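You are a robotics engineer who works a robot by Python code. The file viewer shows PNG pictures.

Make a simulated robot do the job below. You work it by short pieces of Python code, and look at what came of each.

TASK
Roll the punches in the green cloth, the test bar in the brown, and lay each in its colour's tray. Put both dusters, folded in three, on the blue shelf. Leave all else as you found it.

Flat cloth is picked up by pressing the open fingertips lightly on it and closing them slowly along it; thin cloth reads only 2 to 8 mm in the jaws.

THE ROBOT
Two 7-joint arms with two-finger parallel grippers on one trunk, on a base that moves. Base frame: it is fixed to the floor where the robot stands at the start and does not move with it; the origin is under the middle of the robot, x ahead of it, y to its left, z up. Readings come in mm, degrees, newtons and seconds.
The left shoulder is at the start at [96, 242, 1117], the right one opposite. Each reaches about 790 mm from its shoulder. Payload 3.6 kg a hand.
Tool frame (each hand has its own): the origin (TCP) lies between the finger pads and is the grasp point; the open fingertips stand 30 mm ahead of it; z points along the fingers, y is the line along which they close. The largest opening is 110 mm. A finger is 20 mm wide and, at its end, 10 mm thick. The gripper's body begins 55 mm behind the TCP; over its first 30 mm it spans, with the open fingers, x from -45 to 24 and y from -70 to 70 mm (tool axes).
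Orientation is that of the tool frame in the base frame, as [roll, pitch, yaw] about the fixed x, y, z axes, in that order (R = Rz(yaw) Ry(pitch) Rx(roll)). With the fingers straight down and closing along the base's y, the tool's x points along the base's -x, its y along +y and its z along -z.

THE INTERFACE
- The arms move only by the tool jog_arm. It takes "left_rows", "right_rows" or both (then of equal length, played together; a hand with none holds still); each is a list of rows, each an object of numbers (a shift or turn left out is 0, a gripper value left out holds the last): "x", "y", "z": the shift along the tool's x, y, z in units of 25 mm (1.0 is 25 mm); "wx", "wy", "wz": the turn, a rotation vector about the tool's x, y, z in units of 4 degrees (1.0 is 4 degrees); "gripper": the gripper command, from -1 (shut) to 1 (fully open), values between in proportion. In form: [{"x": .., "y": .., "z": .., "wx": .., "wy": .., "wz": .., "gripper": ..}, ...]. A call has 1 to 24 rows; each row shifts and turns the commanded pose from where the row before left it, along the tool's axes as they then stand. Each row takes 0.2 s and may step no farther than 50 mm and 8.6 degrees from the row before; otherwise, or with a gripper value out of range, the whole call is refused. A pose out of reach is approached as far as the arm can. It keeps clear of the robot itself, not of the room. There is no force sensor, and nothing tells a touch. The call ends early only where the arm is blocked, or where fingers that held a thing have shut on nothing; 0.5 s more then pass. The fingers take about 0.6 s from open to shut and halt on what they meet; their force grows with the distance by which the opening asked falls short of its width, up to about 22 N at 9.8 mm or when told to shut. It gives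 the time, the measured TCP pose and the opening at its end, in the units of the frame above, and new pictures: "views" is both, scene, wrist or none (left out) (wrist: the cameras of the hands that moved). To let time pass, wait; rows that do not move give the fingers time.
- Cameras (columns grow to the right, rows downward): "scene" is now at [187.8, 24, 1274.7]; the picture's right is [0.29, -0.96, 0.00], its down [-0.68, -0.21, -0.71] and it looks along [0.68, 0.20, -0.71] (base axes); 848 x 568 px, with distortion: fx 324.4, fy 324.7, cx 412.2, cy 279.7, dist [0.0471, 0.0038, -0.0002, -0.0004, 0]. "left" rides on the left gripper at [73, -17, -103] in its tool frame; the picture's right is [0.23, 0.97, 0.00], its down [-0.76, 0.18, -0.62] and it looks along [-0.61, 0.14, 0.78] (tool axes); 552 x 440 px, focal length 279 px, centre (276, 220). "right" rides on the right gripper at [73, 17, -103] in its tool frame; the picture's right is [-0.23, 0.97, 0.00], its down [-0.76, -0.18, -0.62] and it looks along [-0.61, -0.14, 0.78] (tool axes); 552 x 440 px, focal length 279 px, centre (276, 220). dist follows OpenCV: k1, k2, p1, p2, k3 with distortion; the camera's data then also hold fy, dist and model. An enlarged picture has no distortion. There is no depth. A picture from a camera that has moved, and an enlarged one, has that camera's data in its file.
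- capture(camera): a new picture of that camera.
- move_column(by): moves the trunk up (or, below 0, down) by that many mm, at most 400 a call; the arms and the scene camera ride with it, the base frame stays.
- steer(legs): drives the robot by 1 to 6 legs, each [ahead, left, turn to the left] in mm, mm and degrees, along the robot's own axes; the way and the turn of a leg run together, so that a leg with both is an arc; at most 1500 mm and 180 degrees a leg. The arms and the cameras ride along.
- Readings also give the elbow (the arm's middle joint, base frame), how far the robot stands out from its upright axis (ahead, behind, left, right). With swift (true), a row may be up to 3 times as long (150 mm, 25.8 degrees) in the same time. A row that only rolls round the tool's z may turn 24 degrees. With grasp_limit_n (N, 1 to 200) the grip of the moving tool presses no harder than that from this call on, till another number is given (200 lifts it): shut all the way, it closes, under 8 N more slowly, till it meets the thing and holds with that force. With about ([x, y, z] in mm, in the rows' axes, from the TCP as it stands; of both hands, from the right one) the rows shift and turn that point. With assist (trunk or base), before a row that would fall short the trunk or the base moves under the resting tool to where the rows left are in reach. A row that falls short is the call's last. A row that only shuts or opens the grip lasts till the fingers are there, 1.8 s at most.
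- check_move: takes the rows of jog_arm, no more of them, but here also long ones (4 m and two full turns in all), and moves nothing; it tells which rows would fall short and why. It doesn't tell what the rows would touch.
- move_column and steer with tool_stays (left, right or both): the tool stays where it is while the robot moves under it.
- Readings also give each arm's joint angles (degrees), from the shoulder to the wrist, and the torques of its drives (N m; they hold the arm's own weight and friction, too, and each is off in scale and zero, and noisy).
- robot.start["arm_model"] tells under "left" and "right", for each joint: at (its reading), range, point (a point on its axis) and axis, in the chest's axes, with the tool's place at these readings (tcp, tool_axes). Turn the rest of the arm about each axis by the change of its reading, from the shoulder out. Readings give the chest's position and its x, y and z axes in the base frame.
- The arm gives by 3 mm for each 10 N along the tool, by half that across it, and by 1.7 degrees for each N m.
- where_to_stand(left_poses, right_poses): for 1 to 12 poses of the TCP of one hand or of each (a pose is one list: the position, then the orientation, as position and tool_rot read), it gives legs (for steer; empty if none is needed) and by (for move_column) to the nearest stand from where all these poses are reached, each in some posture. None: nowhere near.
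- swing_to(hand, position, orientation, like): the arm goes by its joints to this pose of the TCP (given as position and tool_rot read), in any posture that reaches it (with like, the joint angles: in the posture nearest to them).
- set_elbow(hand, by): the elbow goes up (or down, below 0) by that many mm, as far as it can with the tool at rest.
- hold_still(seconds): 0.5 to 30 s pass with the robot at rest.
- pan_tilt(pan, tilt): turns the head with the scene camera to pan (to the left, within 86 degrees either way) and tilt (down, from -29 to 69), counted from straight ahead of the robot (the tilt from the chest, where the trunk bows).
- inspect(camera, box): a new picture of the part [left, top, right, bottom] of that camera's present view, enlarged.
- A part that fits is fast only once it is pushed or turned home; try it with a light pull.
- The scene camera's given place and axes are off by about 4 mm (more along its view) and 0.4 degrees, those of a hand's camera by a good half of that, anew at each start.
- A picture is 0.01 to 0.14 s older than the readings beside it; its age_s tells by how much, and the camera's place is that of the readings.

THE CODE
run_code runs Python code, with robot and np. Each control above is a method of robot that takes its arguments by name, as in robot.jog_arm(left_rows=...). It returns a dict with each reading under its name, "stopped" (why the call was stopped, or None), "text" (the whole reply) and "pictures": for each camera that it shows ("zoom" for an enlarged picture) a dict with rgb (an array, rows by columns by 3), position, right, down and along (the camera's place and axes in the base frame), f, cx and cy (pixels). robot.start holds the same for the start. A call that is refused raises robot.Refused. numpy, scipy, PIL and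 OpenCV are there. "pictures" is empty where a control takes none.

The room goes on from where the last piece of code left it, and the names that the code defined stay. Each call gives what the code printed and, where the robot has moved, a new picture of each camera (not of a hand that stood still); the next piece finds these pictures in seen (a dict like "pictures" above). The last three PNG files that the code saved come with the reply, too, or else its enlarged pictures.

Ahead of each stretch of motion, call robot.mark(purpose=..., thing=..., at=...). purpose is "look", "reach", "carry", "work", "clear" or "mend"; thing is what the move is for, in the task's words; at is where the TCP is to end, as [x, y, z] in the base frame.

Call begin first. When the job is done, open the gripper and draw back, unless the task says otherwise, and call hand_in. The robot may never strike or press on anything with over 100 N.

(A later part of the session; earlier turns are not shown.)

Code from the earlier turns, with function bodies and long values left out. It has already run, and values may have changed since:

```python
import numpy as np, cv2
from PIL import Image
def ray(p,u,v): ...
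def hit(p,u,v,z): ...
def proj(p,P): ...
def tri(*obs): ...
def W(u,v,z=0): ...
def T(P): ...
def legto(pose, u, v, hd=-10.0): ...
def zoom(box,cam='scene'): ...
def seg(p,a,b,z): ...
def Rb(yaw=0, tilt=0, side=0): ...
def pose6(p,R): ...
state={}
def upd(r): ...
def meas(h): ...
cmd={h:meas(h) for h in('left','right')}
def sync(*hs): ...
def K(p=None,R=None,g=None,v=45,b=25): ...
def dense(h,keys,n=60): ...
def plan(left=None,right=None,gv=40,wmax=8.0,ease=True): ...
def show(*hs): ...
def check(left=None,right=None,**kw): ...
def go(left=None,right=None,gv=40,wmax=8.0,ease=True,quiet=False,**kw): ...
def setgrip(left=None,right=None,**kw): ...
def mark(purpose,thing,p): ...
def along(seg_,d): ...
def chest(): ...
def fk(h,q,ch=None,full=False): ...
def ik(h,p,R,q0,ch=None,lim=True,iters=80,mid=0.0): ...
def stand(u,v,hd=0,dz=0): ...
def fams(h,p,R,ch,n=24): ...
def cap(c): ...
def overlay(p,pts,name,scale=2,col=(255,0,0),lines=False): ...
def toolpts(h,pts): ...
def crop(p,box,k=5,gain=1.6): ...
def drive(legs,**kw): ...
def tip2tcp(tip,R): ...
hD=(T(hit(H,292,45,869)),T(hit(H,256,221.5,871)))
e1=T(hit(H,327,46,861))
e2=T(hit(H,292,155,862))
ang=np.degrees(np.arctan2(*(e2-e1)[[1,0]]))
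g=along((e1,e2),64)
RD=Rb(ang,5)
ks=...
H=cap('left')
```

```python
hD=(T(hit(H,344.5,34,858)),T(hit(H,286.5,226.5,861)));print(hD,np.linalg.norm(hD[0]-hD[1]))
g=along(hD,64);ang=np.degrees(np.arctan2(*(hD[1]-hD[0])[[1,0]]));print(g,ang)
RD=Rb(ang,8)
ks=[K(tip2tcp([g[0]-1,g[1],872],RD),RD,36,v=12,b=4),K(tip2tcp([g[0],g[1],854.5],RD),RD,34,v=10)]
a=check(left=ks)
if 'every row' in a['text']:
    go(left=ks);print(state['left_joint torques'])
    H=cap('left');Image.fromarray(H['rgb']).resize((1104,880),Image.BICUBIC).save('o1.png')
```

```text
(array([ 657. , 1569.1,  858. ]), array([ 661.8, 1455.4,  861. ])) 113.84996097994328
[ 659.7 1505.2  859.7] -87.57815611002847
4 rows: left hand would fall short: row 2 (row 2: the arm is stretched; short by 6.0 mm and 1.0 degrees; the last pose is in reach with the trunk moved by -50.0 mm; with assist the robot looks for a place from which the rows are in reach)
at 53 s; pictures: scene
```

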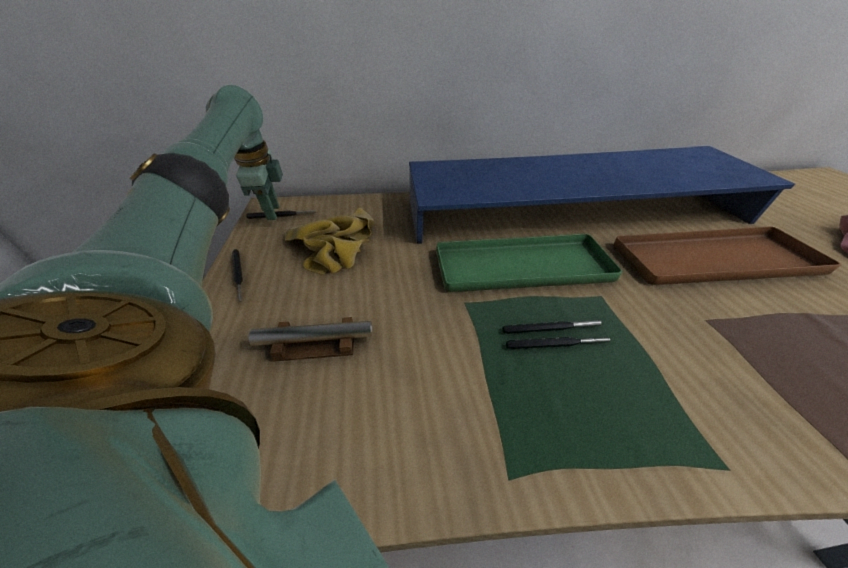

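```python
for tl in (6,7,8):
    RD=Rb(ang,tl)
    ks=[K(tip2tcp([g[0]-10,g[1],872],RD),RD,46,v=12,b=4),K(tip2tcp([g[0]-9,g[1],854.5],RD),RD,46,v=10)]
    a=check(left=ks)
    if 'every row' in a['text']:break
if 'every row' in a['text']:
    go(left=ks);print(tl,state['left_joint torques'])
    H=cap('left');Image.fromarray(H['rgb']).resize((1104,880),Image.BICUBIC).save('o1.png')
```

```text
4 rows: left hand would fall short: row 2 (row 2: the arm is stretched; short by 4.0 mm and 0.0 degrees; the last pose is in reach with the trunk moved by -50.0 mm; with assist the robot looks for a place from which the rows are in reach)
4 rows: every row is in reach
4 rows
left at [ 645.9 1504.4  887.2] off [-1.2 -0.8  2.9] rot err 0.5 w 45.3 q [80.9, 66.6, -32.1, 13.8, 82.8, -100.8, -60.9] elb [ 338.3 1462.3 1091.7]
7 [7.57, 2.94, 1.01, 2.09, 0.38, -0.02, 0.09]
at 54 s; pictures: scene, left, o1.png
```

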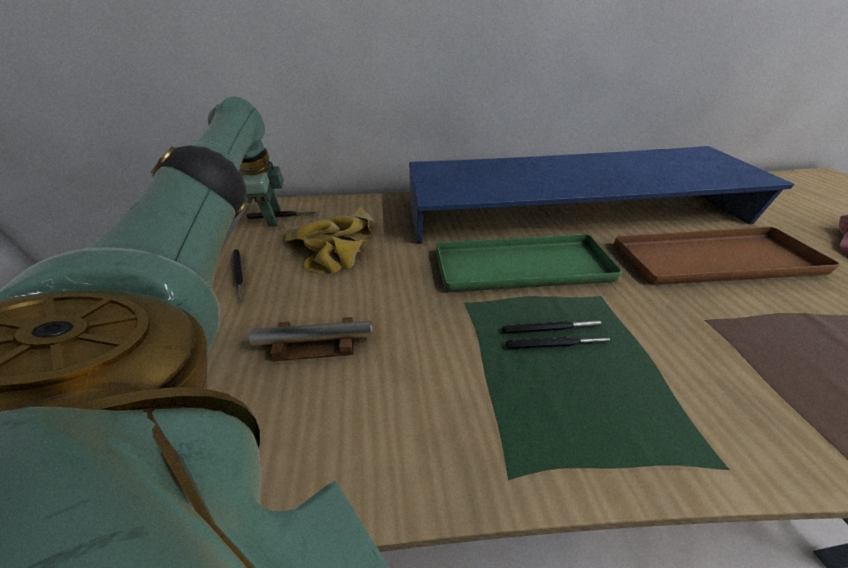

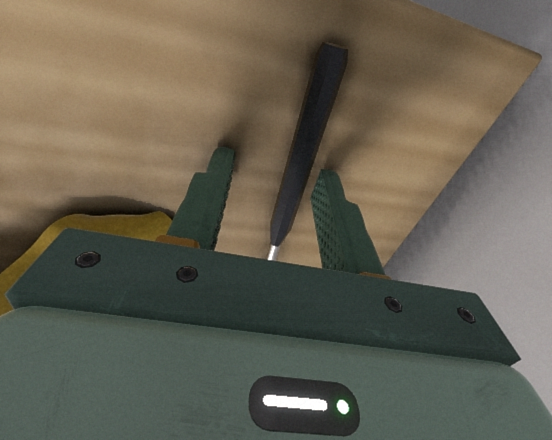

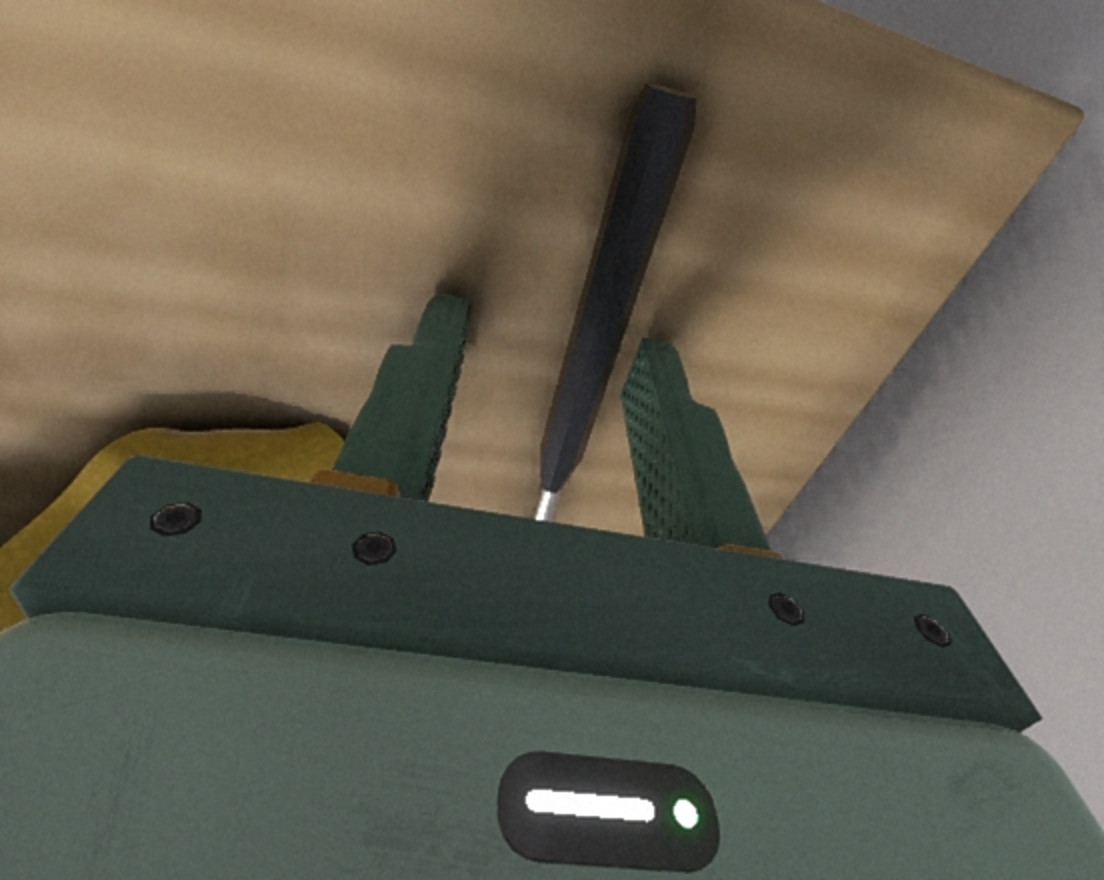

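```python
go(left=[K(cmd['left'][0]+[0,0,1.2],None,20),K(None,None,0)],gv=10,ease=False)
if state['left_gripper_width']>10:
    mark('carry','the back punch',[247,1003,905])
    ks=[K(cmd['left'][0]+[-8,0,50],v=22,b=25),K([540,1400,1000],b=80),K([247,1003,980],Rb(-90.4),b=30),K([245,1003,925],v=22)]
    a=check(left=ks)
    go(left=ks)
    H=cap('left');Image.fromarray(H['rgb']).resize((1104,880),Image.BICUBIC).save('o1.png')
```

```text
5 rows
left at [ 646.  1504.3  885.3] off [-1.1 -0.9 -0.2] rot err 0.1 w 13.2 q [80.0, 66.3, -30.7, 13.6, 81.6, -99.9, -61.0] elb [ 337.4 1462.  1092.9]
21 rows: every row is in reach
21 rows
left at [ 244.8 1002.8  926.5] off [-0.2 -0.2  1.5] rot err 0.4 w 13.2 q [84.0, 32.5, -64.3, 93.8, 124.9, -134.2, 68.6] elb [ 308.  1277.  1044.2]
at 62 s; pictures: scene, left, o1.png
```

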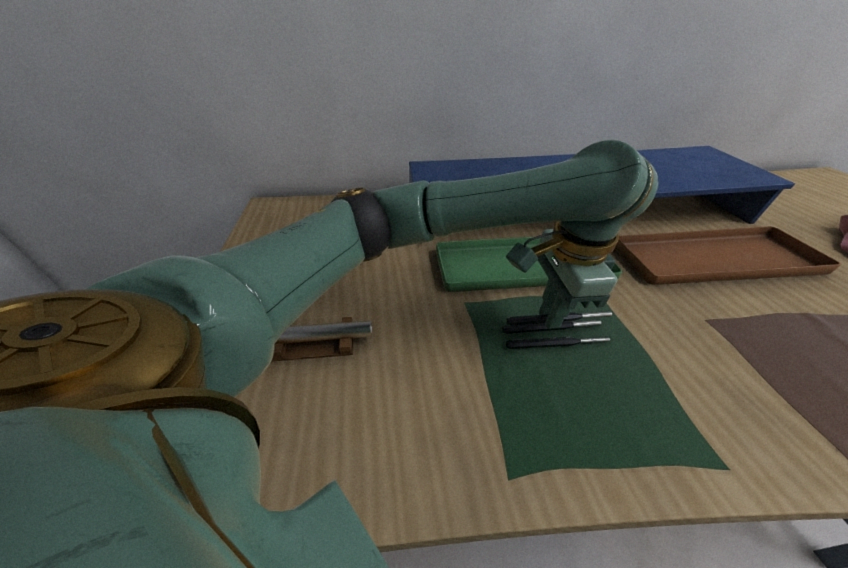

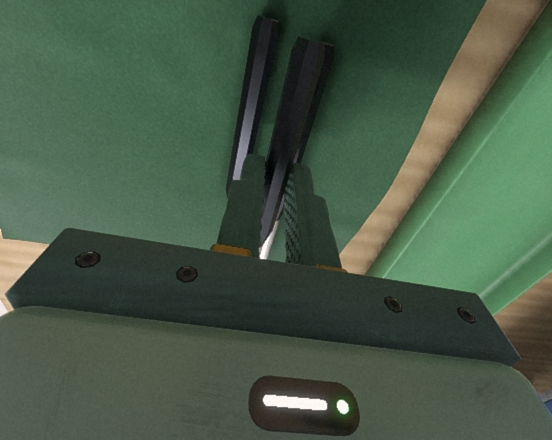

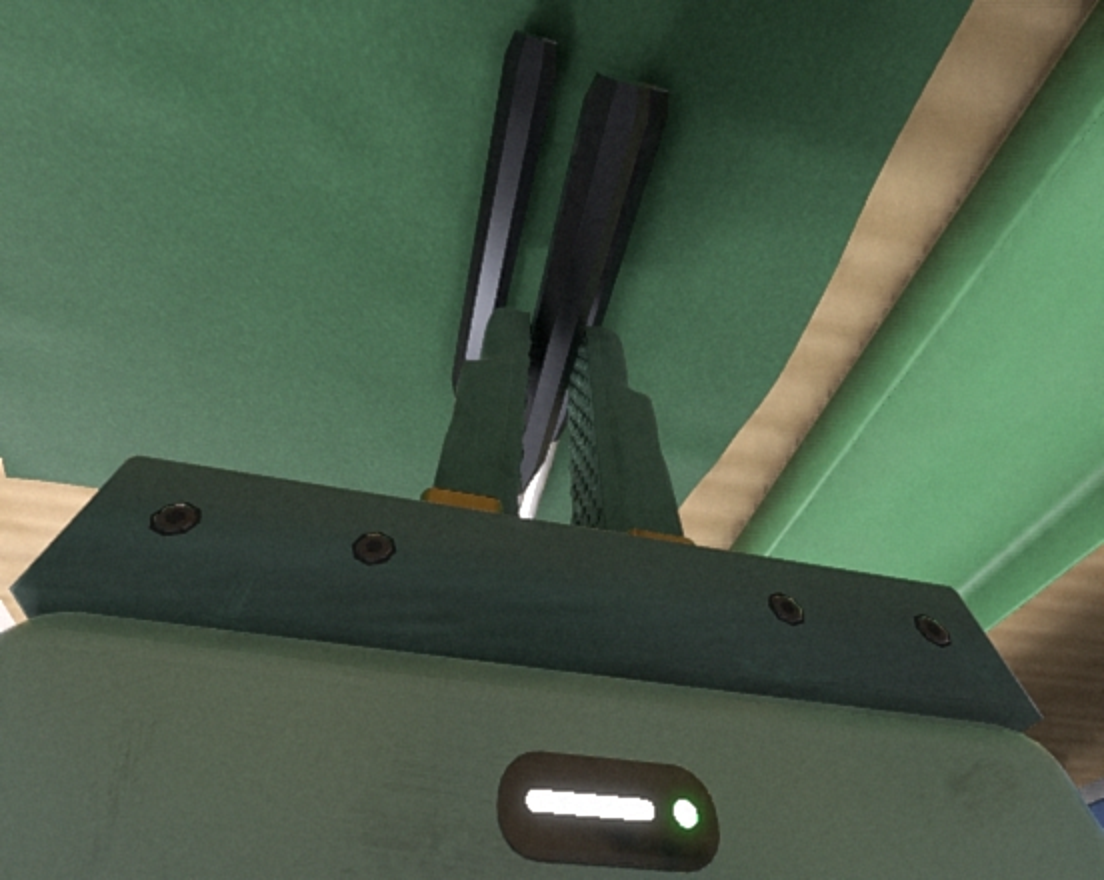

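```python
for z in(864,868,872): print(z,T(hit(H,267.5,20,z)),T(hit(H,239,178,z)),T(hit(H,486,0,z-8)),T(hit(H,390,187,z-8)),T(hit(H,3,238,z-8)))
zc=zoom([480,290,630,391])
print(overlay(zc,toolpts('left',[(10,-7,30),(-10,-7,30),(10,-17,30),(-10,-17,30),(64,0,26),(-96,0,26)]),'o1.png',scale=1))
```

```text
864 [ 226.1 1065.8  864. ] [225.2 975.5 864. ] [ 328.5 1097.   856. ] [333.7 988.1 856. ] [ 38.2 867.6 856. ]
868 [ 226.1 1066.   868. ] [225.2 978.  868. ] [ 326.2 1096.6  860. ] [331.3 990.1 860. ] [ 42.6 872.4 860. ]
872 [ 226.2 1066.3  872. ] [225.3 980.4 872. ] [ 323.9 1096.1  864. ] [328.9 992.1 864. ] [ 46.9 877.2 864. ]
[[361.3 189.3]
 [432.9 184. ]
 [375.7 218. ]
 [448.3 212.6]
 [161.  174.3]
 [728.9 132.6]]
at 62 s; pictures: o1.png
```

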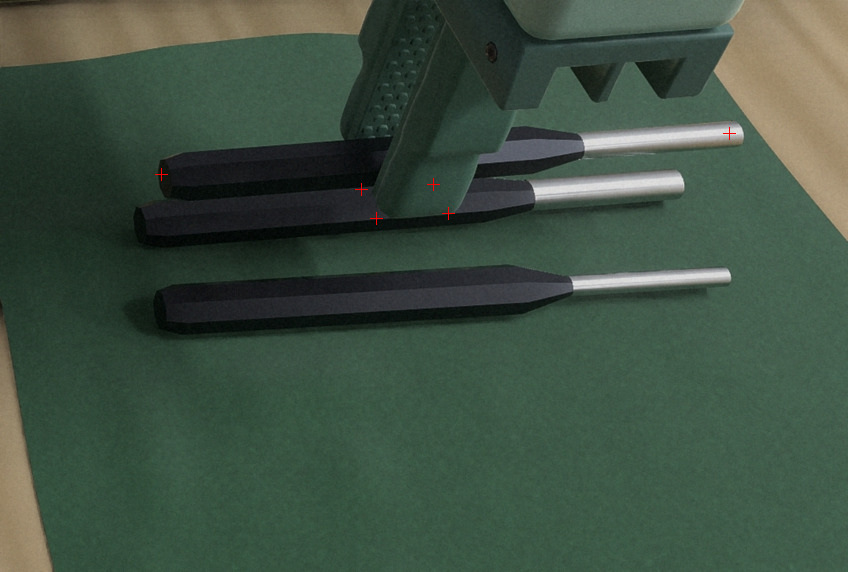

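```python
go(left=[K([241.3,1002,906],v=8)]);print(state['left_joint torques'])
zc=zoom([490,300,620,387])
```

```text
4 rows
left at [ 240.1 1001.7  907.6] off [-1.2 -0.3  1.6] rot err 0.1 w 13.2 q [80.6, 31.5, -62.9, 93.8, 121.7, -133.9, 67.8] elb [ 303.  1276.2 1027.9]
[17.2, 0.26, 7.76, 1.76, 0.22, 0.07, 0.05]
at 63 s; pictures: scene, left, 115_zoom.png
```

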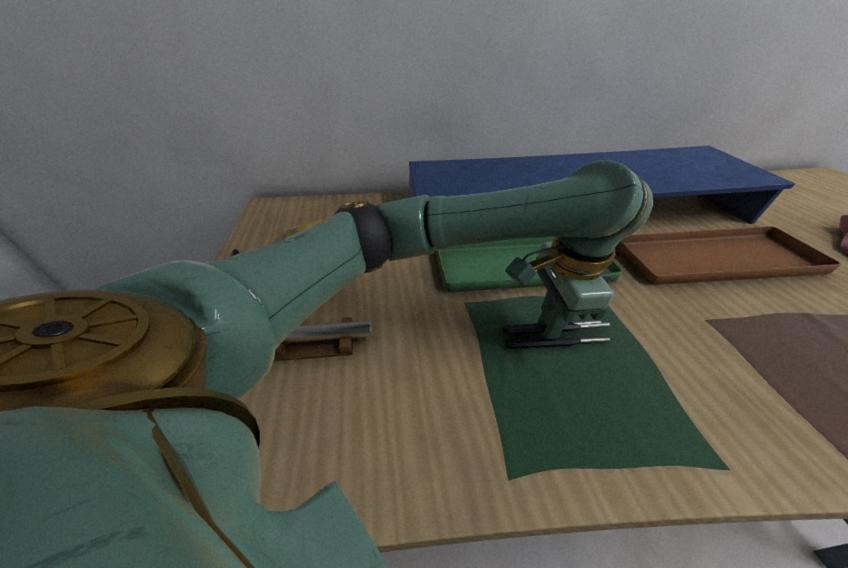

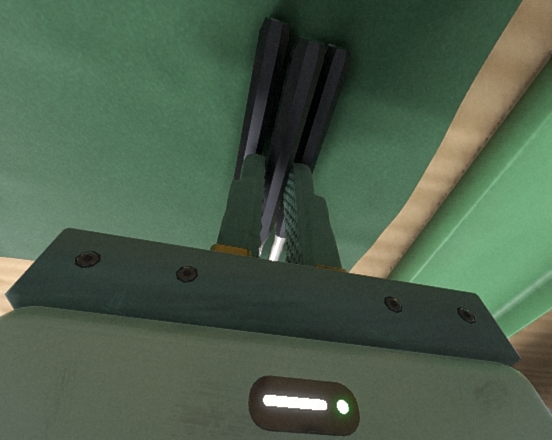

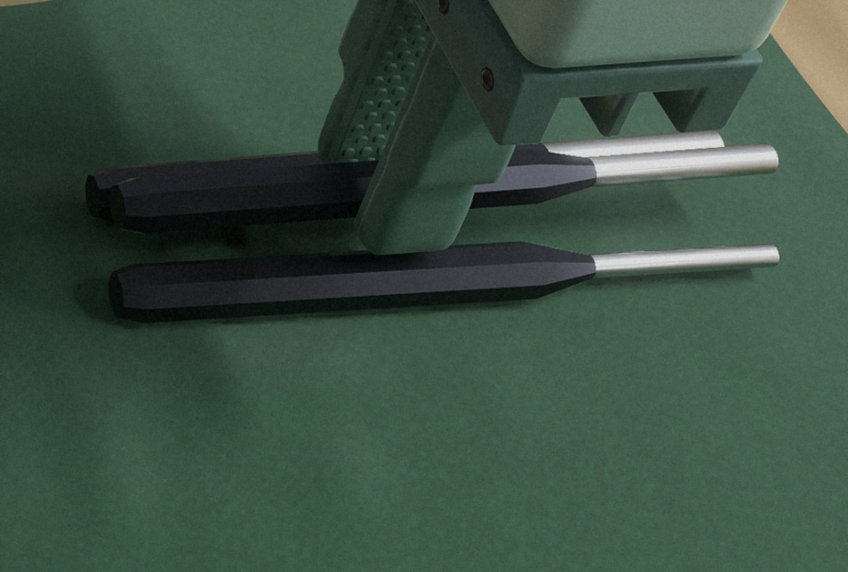

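```python
go(left=[K([241.3,1002,903],v=8)])
mark('clear','the back punch',[241,1002,960])
setgrip(left=18)
zc=zoom([490,300,620,387]);Image.fromarray(zc['rgb']).save('o1.png')
gC=along((np.array([513,1560,867.]),np.array([361,1506,867.])),60)+[3,-2,0];print(gC)
mark('reach','the last punch',[gC[0],gC[1],889])
ks=[K([241,1002,975],None,20,v=28,b=40),K([gC[0]-30,gC[1]-80,990],Rb(-155),36,b=50),K([gC[0],gC[1],915],Rb(-160.6),v=25)]
check(left=ks);go(left=ks)
H=cap('left');Image.fromarray(H['rgb']).resize((1104,880),Image.BICUBIC).save('o2.png')
zc=zoom([490,300,620,387]);Image.fromarray(zc['rgb']).save('o3.png')
```

```text
1 rows
left at [ 240.7 1001.6  904.2] off [-0.6 -0.4  1.2] rot err 0.1 w 13.2 q [80.2, 31.4, -62.8, 93.6, 121.1, -133.6, 67.3] elb [ 301.9 1276.9 1026. ]
left width 18.2 None
[ 459.5 1537.9  867. ]
21 rows: every row is in reach
21 rows
left at [ 458.3 1538.   914.5] off [-1.2  0.1 -0.5] rot err 0.5 w 36.3 q [83.9, 116.0, -84.1, 94.9, 126.0, -94.6, -100.6] elb [ 203.1 1663.8 1157.1]
at 69 s; pictures: scene, left, o1.png, o2.png, o3.png
```

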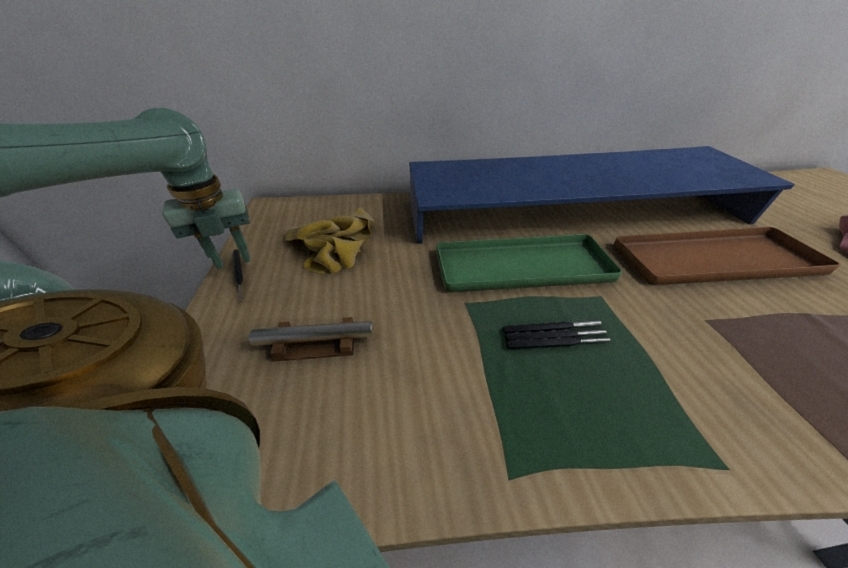

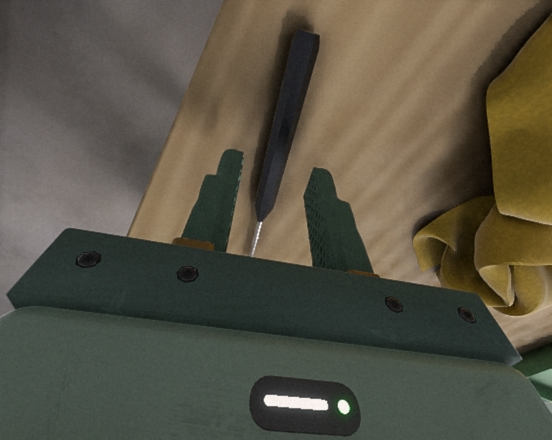

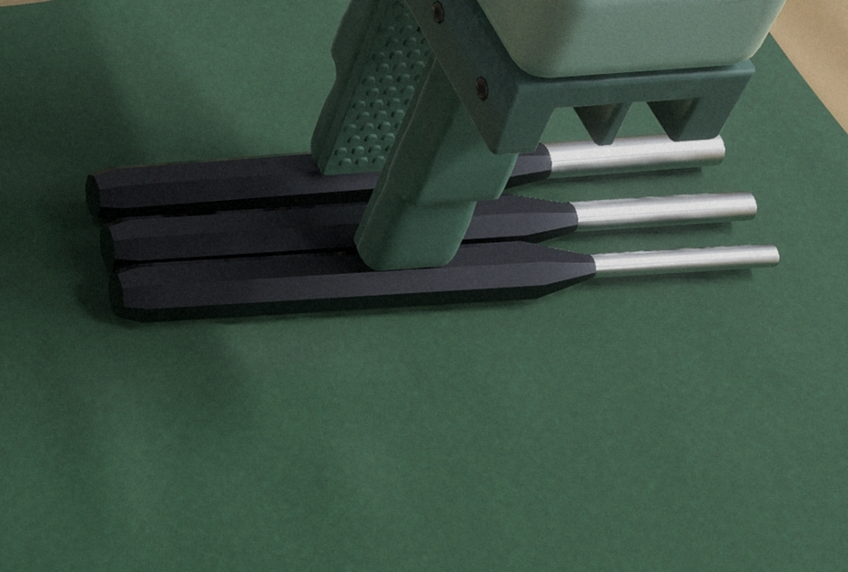

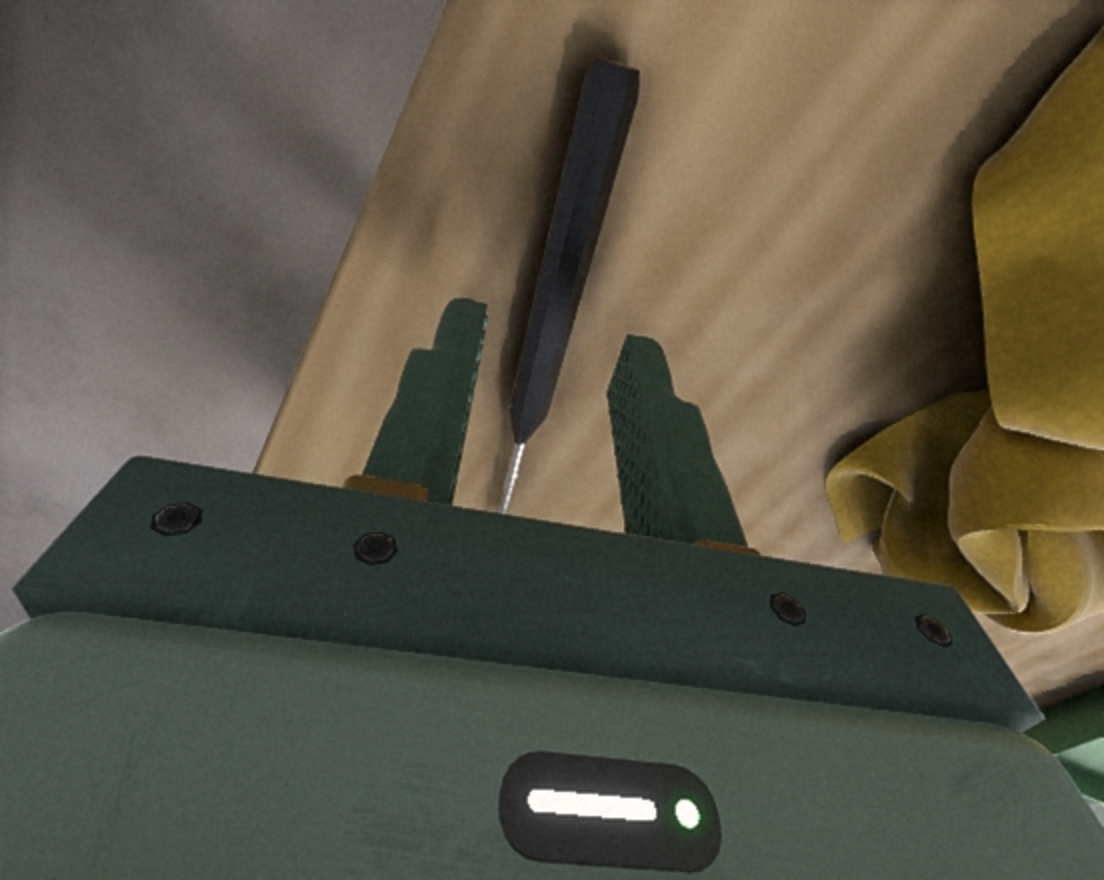

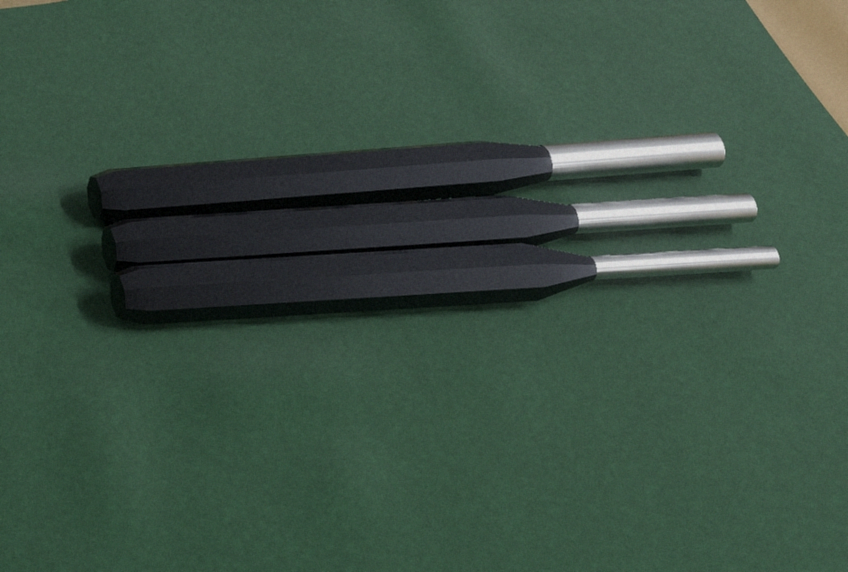

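```python
for z in(858,861,864,867):
    hC=(T(hit(H,308,32.5,z)),T(hit(H,260,220.5,z+2)));print(z,hC,np.linalg.norm(hC[0]-hC[1]))
zs=np.arange(850,875,.5);zc_=zs[np.argmin([abs(np.linalg.norm(T(hit(H,308,32.5,z))-T(hit(H,260,220.5,z+2)))-112) for z in zs])]
hC=(T(hit(H,308,32.5,zc_)),T(hit(H,260,220.5,zc_+2)));g=along(hC,59);ang=np.degrees(np.arctan2(*(hC[1]-hC[0])[[1,0]]));print(zc_,g,ang)
go(left=[K([g[0],g[1],zc_-7+2+30],Rb(ang),30,v=11)]);print(state['left_joint torques'])
```

```text
858 (array([ 519. , 1557.2,  858. ]), array([ 408. , 1518.8,  860. ])) 117.4473606460488
861 (array([ 519.1, 1557.6,  861. ]), array([ 410.2, 1520. ,  863. ])) 115.21410155141753
864 (array([ 519.1, 1557.9,  864. ]), array([ 412.4, 1521.1,  866. ])) 112.98085568904922
867 (array([ 519.2, 1558.3,  867. ]), array([ 414.5, 1522.2,  869. ])) 110.74762385943671
865.5 [ 463.4 1538.9  866.6] -160.95631165989664
4 rows
left at [ 461.8 1538.6  890.6] off [-1.6 -0.3  0.1] rot err 0.4 w 30.3 q [86.3, 114.5, -89.2, 93.4, 123.1, -90.9, -102.5] elb [ 208.9 1660.8 1147.9]
[-0.07, 3.29, 8.22, -0.11, 0.13, 0.16, 0.07]
at 70 s; pictures: scene, left
```

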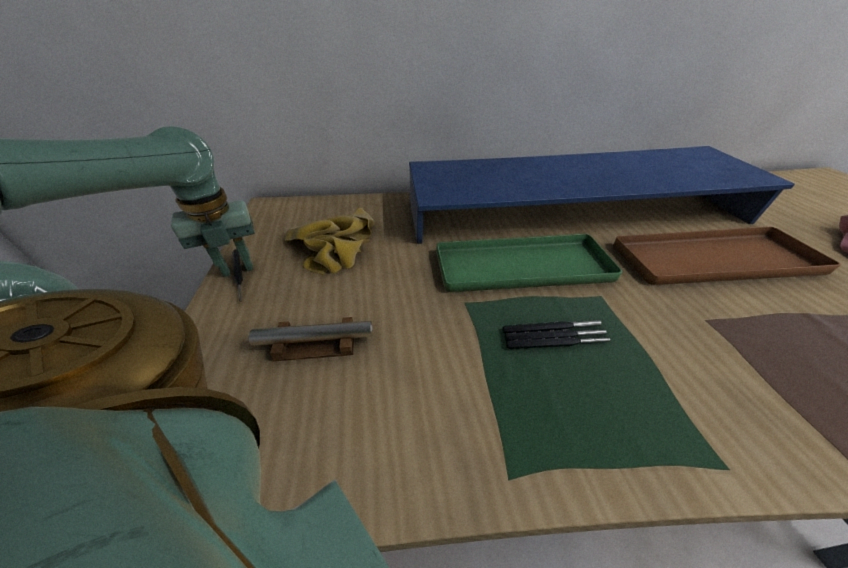

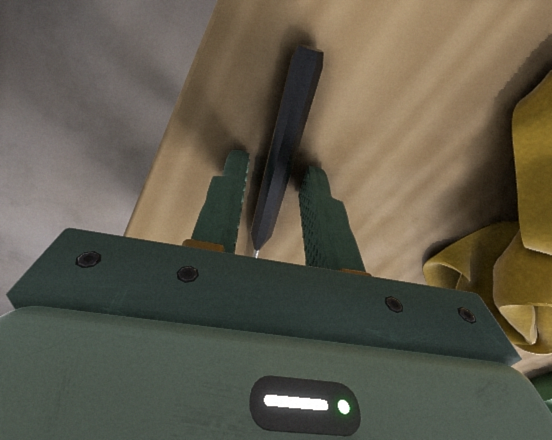

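```python
setgrip(left=0)
if state['left_gripper_width']>10:
    mark('carry','the last punch',[248.5,1007,905])
    ks=[K(cmd['left'][0]+[0,0,70],v=25,b=30),K([420,1420,985],Rb(-145),b=60),K([249,1007,975],Rb(-90.2),b=30),K([249.3,1007,916],v=22)]
    a=check(left=ks);go(left=ks)
    H=cap('left');Image.fromarray(H['rgb']).resize((1104,880),Image.BICUBIC).save('o1.png')
    zc=zoom([490,300,620,387]);Image.fromarray(zc['rgb']).save('o2.png')
```

```text
left width 12.9 None
20 rows: every row is in reach
20 rows
left at [ 248.5 1006.4  917. ] off [-0.8 -0.6  1. ] rot err 0.1 w 12.9 q [83.4, 33.5, -65.1, 94.0, 123.5, -132.3, 66.5] elb [ 309.9 1282.4 1041. ]
at 75 s; pictures: scene, left, o1.png, o2.png
```

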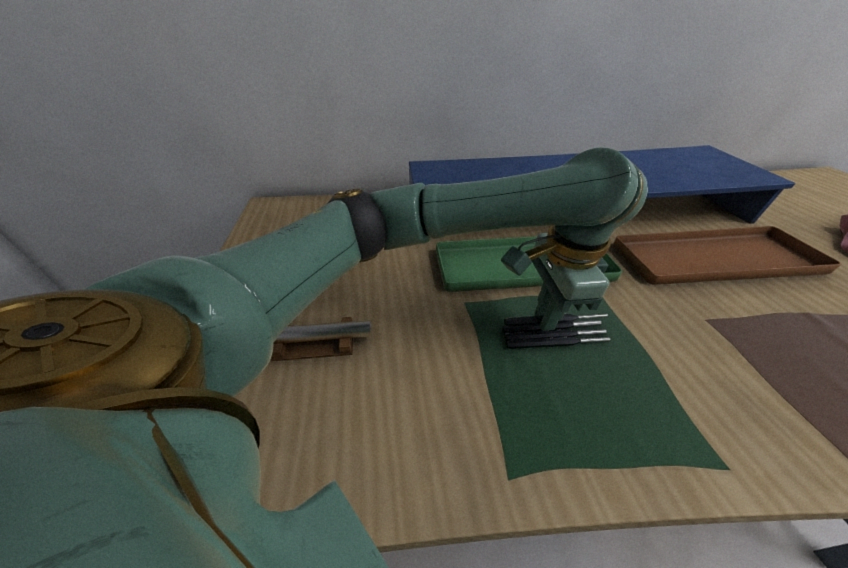

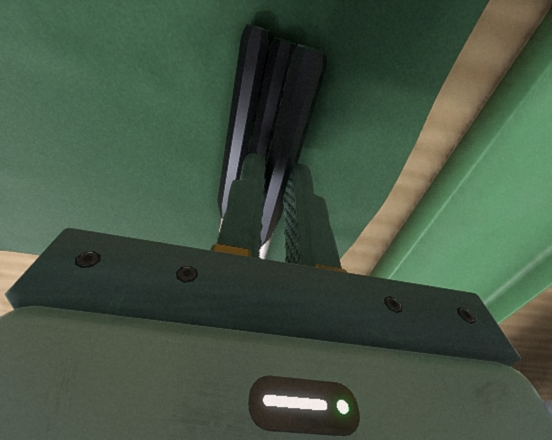

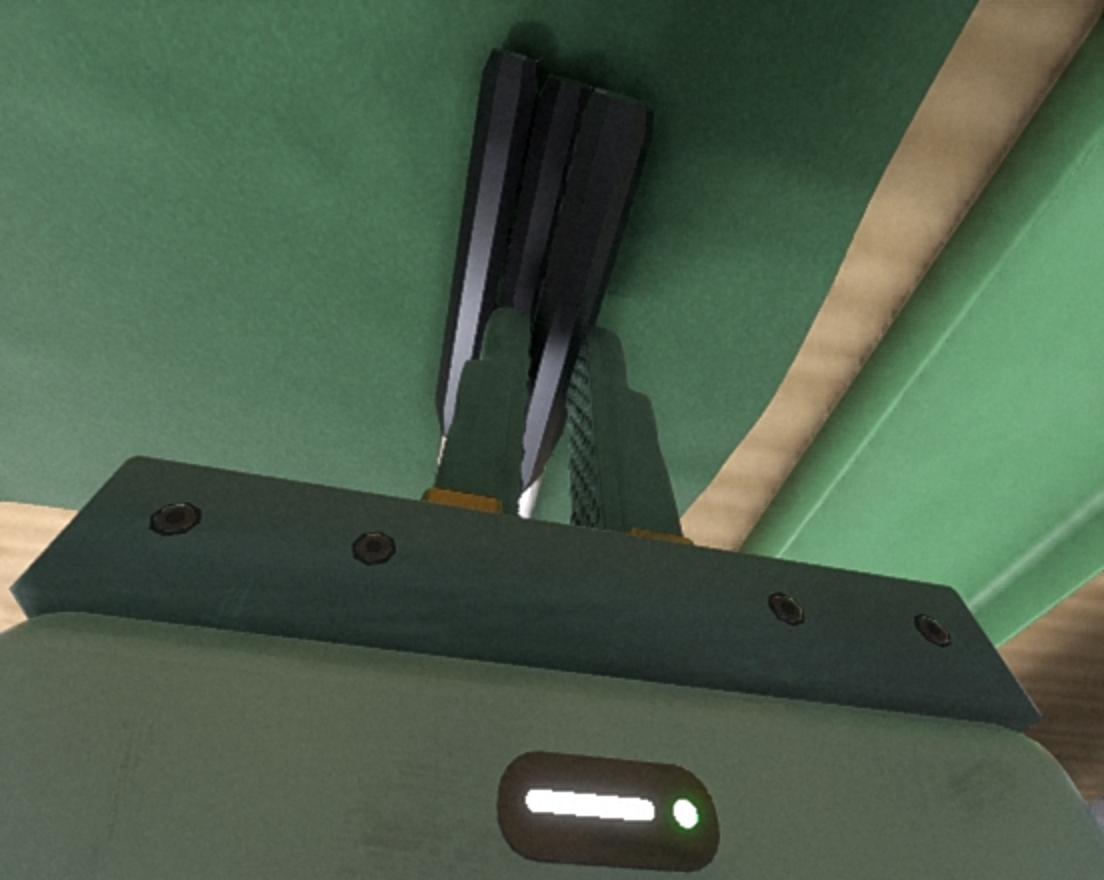

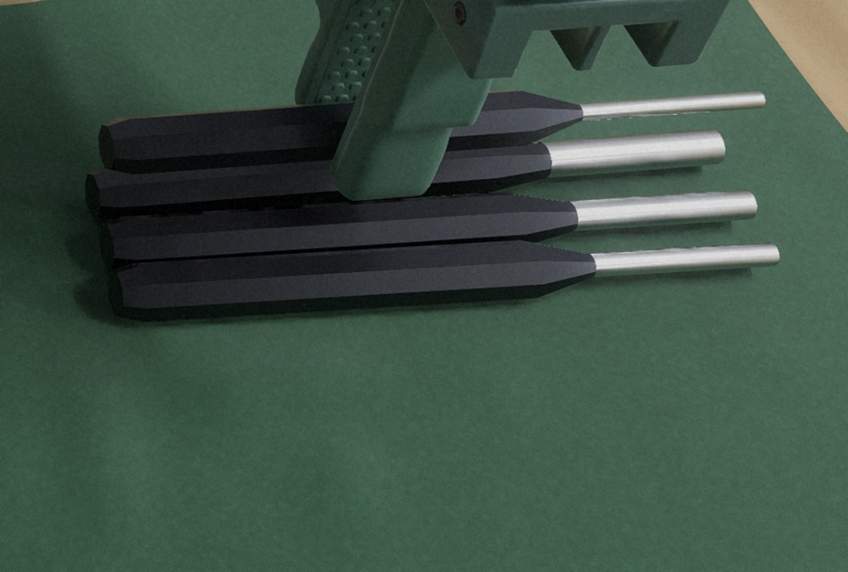

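```python
go(left=[K([249.5,1007,904.5],v=6)])
mark('clear','the last punch',[260,1020,1000])
setgrip(left=18.5)
go(left=[K([249.5,1007,950],None,20,v=22,b=20),K([255,1020,1000],Rb(-100),30)])
zc=zoom([490,300,620,387]);Image.fromarray(zc['rgb']).save('o2.png')
mark('reach','the far edge of the green cloth',[325,1050,900])
leg=legto(state['robot x, y, heading'],-258,955,-10);print(leg)
def arcpts(leg,pose):
    x,y,h=pose;out=[]
    for t in np.linspace(0,1,6):
        a=np.radians(leg[2])*t;M=np.array([[np.sin(a),-(1-np.cos(a))],[1-np.cos(a),np.sin(a)]])/np.radians(leg[2]) if abs(leg[2])>.01 else np.eye(2)*t
        l=M@leg[:2];hh=np.radians(h);out.append(T([x+l[0]*np.cos(hh)-l[1]*np.sin(hh),y+l[0]*np.sin(hh)+l[1]*np.cos(hh),0])[:2])
    return np.array(out)
print(arcpts(leg,state['robot x, y, heading']))
```

```text
2 rows
left at [ 248.8 1006.6  905.4] off [-0.7 -0.4  0.9] rot err 0.2 w 12.9 q [80.5, 32.8, -63.2, 93.6, 121.2, -132.6, 65.8] elb [ 305.5 1283.9 1029.8]
left width 18.9 None
5 rows
left at [ 254.8 1019.5 1001.5] off [-0.2 -0.5  1.5] rot err 0.6 w 30.2 q [95.5, 36.1, -67.2, 94.5, 139.8, -139.6, 63.3] elb [ 321.2 1287.5 1100. ]
[143.79692032378816, -371.7743103315144, 53.199999999999996]
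[[-221.5 1337.7]
 [-257.3 1266.6]
 [-279.3 1190.1]
 [-286.9 1110.9]
 [-279.7 1031.6]
 [-258.   955. ]]
at 78 s; pictures: scene, left, o2.png
```

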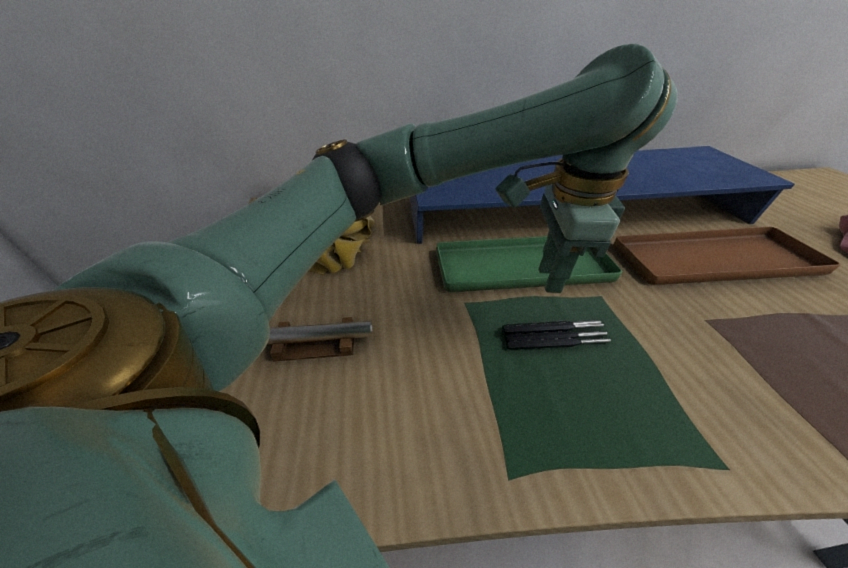

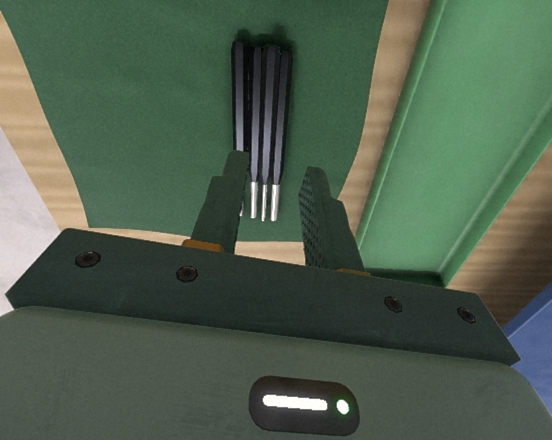

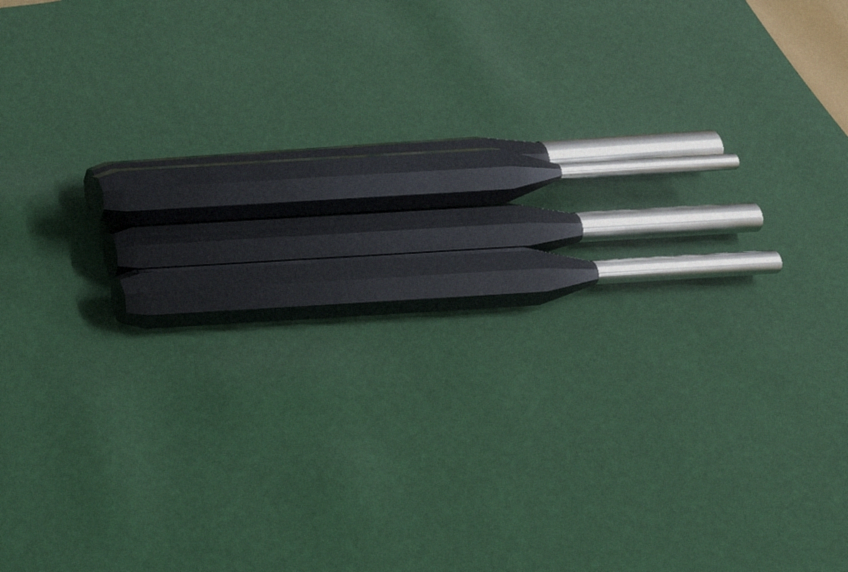

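```python
drive([leg]);show('left','right')
upd(robot.pan_tilt(pan=3,tilt=50))
S7=cap('scene');zc=zoom([280,180,580,381])
```

```text
robot [-263.6  949.1] hd -1.1 None 80.6
left at [ 279.3 1127.2 1001.2] off [0. 0. 0.] rot err 0.0 w 30.2 q [95.5, 36.1, -67.3, 94.6, 139.8, -139.5, 63.5] elb [ 109.1 1344.7 1099.9]
right at [ 166.1  510.3 1009.9] off [0. 0. 0.] rot err 0.0 w 31.0 q [108.8, 79.7, -82.5, 108.6, 142.3, -129.1, -10.8] elb [ -94.2  401.  1132.9]
at 82 s; pictures: scene, right, left, 141_zoom.png
```

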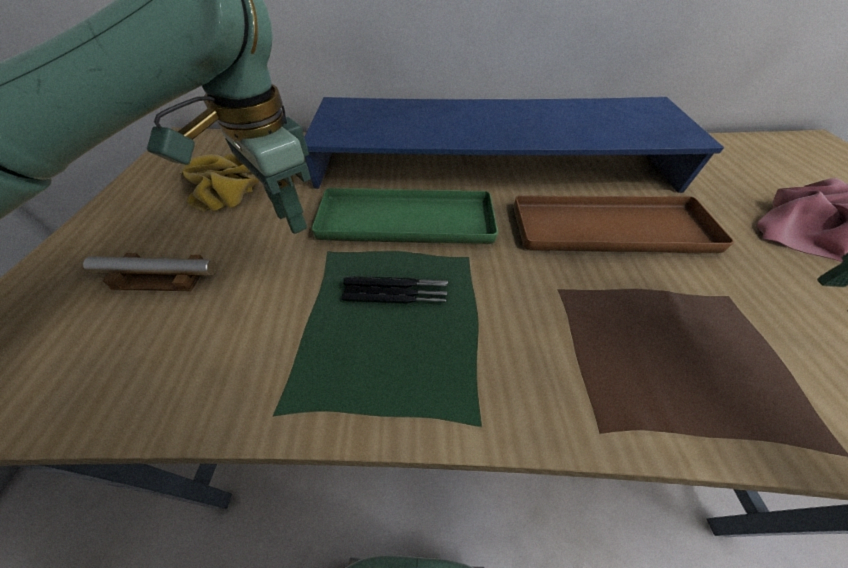

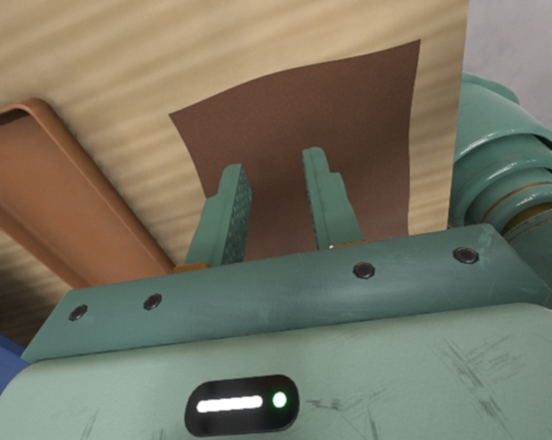

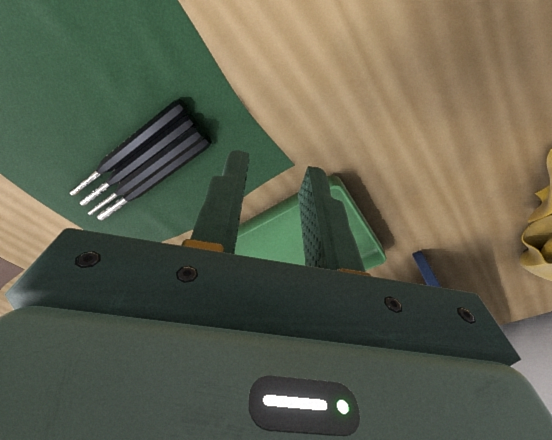

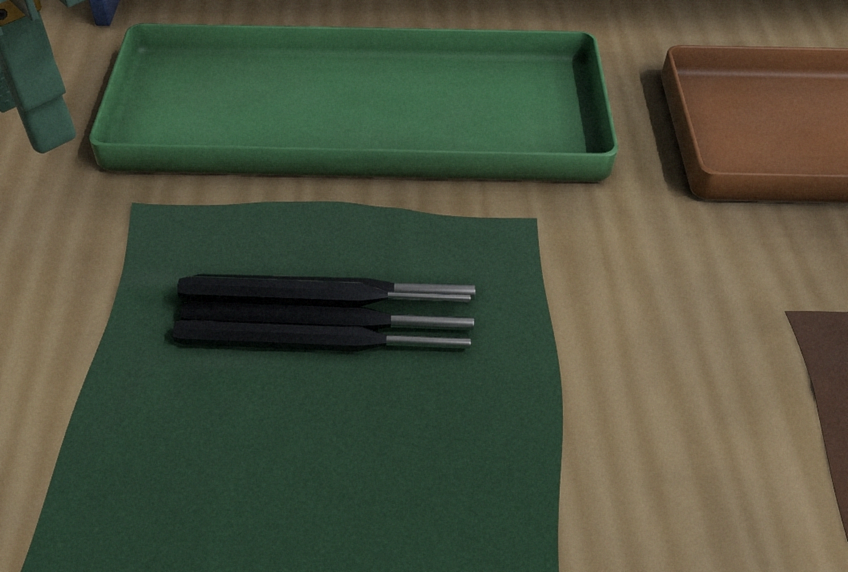

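```python
for uv in [(132,203),(200,204),(240,204),(320,201),(400,207),(430,213),(470,216),(537,218)]: print(T(hit(zc,*uv,861)))
print('rods',T(hit(zc,475,290,868)),T(hit(zc,475,323,868)),T(hit(zc,470,343,868)),T(hit(zc,470,297,878)))
print('tray',T(hit(zc,100,170,860)),T(hit(zc,605,181,860)),T(hit(zc,92,140,880)),T(hit(zc,615,150,880)),T(hit(zc,128,25,880)),T(hit(zc,593,33,880)))
L7=seen['left'];R7=seen['right']
print('L',T(hit(L7,294,164,859)),T(hit(L7,101,218,866)),T(hit(L7,72,193,866)))
print('R',T(hit(R7,168,113,861)),T(hit(R7,420,40,861)),'S',T(hit(S7,729,296,861)),T(hit(S7,846,456,861)))
RL=Rb(-91);RR=Rb(89)
kl=[K([306,1058,960],RL,36,b=30),K([306,1058,905],v=20)];kr=[K([314,920,960],RR,36,b=30),K([314,920,905],v=20)]
check(kl,kr)
```

```text
[ 327.2 1111.7  861. ]
[ 327.6 1069.3  861. ]
[ 328.4 1044.5  861. ]
[332.6 995.1 861. ]
[328.8 945.2 861. ]
[324.2 926.7 861. ]
[322.4 902.2 861. ]
[322.  861.3 861. ]
rods [257.7 902.2 868. ] [234.3 903.1 868. ] [220.7 906.4 868. ] [244.4 906.3 878. ]
tray [ 357.3 1138.6  860. ] [357.  815.1 860. ] [ 363.4 1140.5  880. ] [364.1 811.8 880. ] [ 486.9 1142.7  880. ] [487.5 810.6 880. ]
L [ 331.8 1109.1  859. ] [262.5 900.6 866. ] [225.9 905.5 866. ]
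R [258.4 486.  861. ] [ 46.7 495.6 861. ] S [249.1 478.2 861. ] [ 36.6 490.6 861. ]
14 rows: every row is in reach
at 82 s; pictures: scene
```

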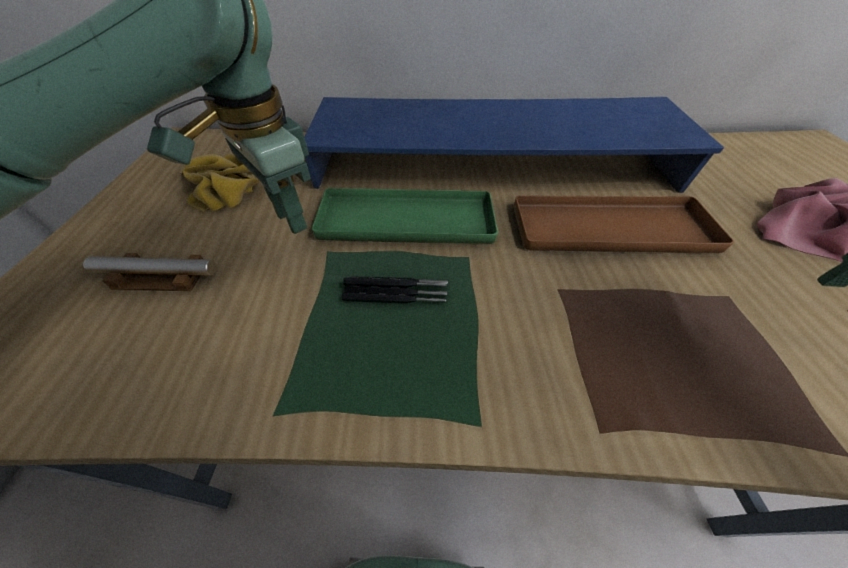

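```python
mark('reach','the far edge of the green cloth',[311,1056,890])
kl=[K([311,1056,955],RL,36,b=30),K([311.5,1056,901],v=20)];kr=[K([308,915,965],RR,36,b=30),K([312,925,901],v=20)]
go(kl,kr)
HL=cap('left');HR=cap('right')
def both(name='o1.png',k=1.5):
    Image.fromarray(cv2.resize(np.hstack([HL['rgb'],HR['rgb']]),None,fx=k,fy=k,interpolation=cv2.INTER_CUBIC)).save(name)
both();zc=zoom([310,190,490,311]);Image.fromarray(zc['rgb']).save('o2.png')
```

```text
15 rows
left at [ 311.5 1055.5  901.1] off [ 0.  -0.5  0.1] rot err 0.4 w 36.2 q [80.3, 20.3, -61.1, 81.8, 116.6, -135.2, 13.8] elb [ 125.  1266.4 1021.9]
right at [312.1 924.7 900.8] off [ 0.1 -0.3 -0.2] rot err 0.2 w 34.0 q [97.0, 6.4, -87.2, 67.0, 120.0, -109.9, 5.7] elb [ 139.9  692.  1093.9]
at 86 s; pictures: scene, right, left, o1.png, o2.png
```

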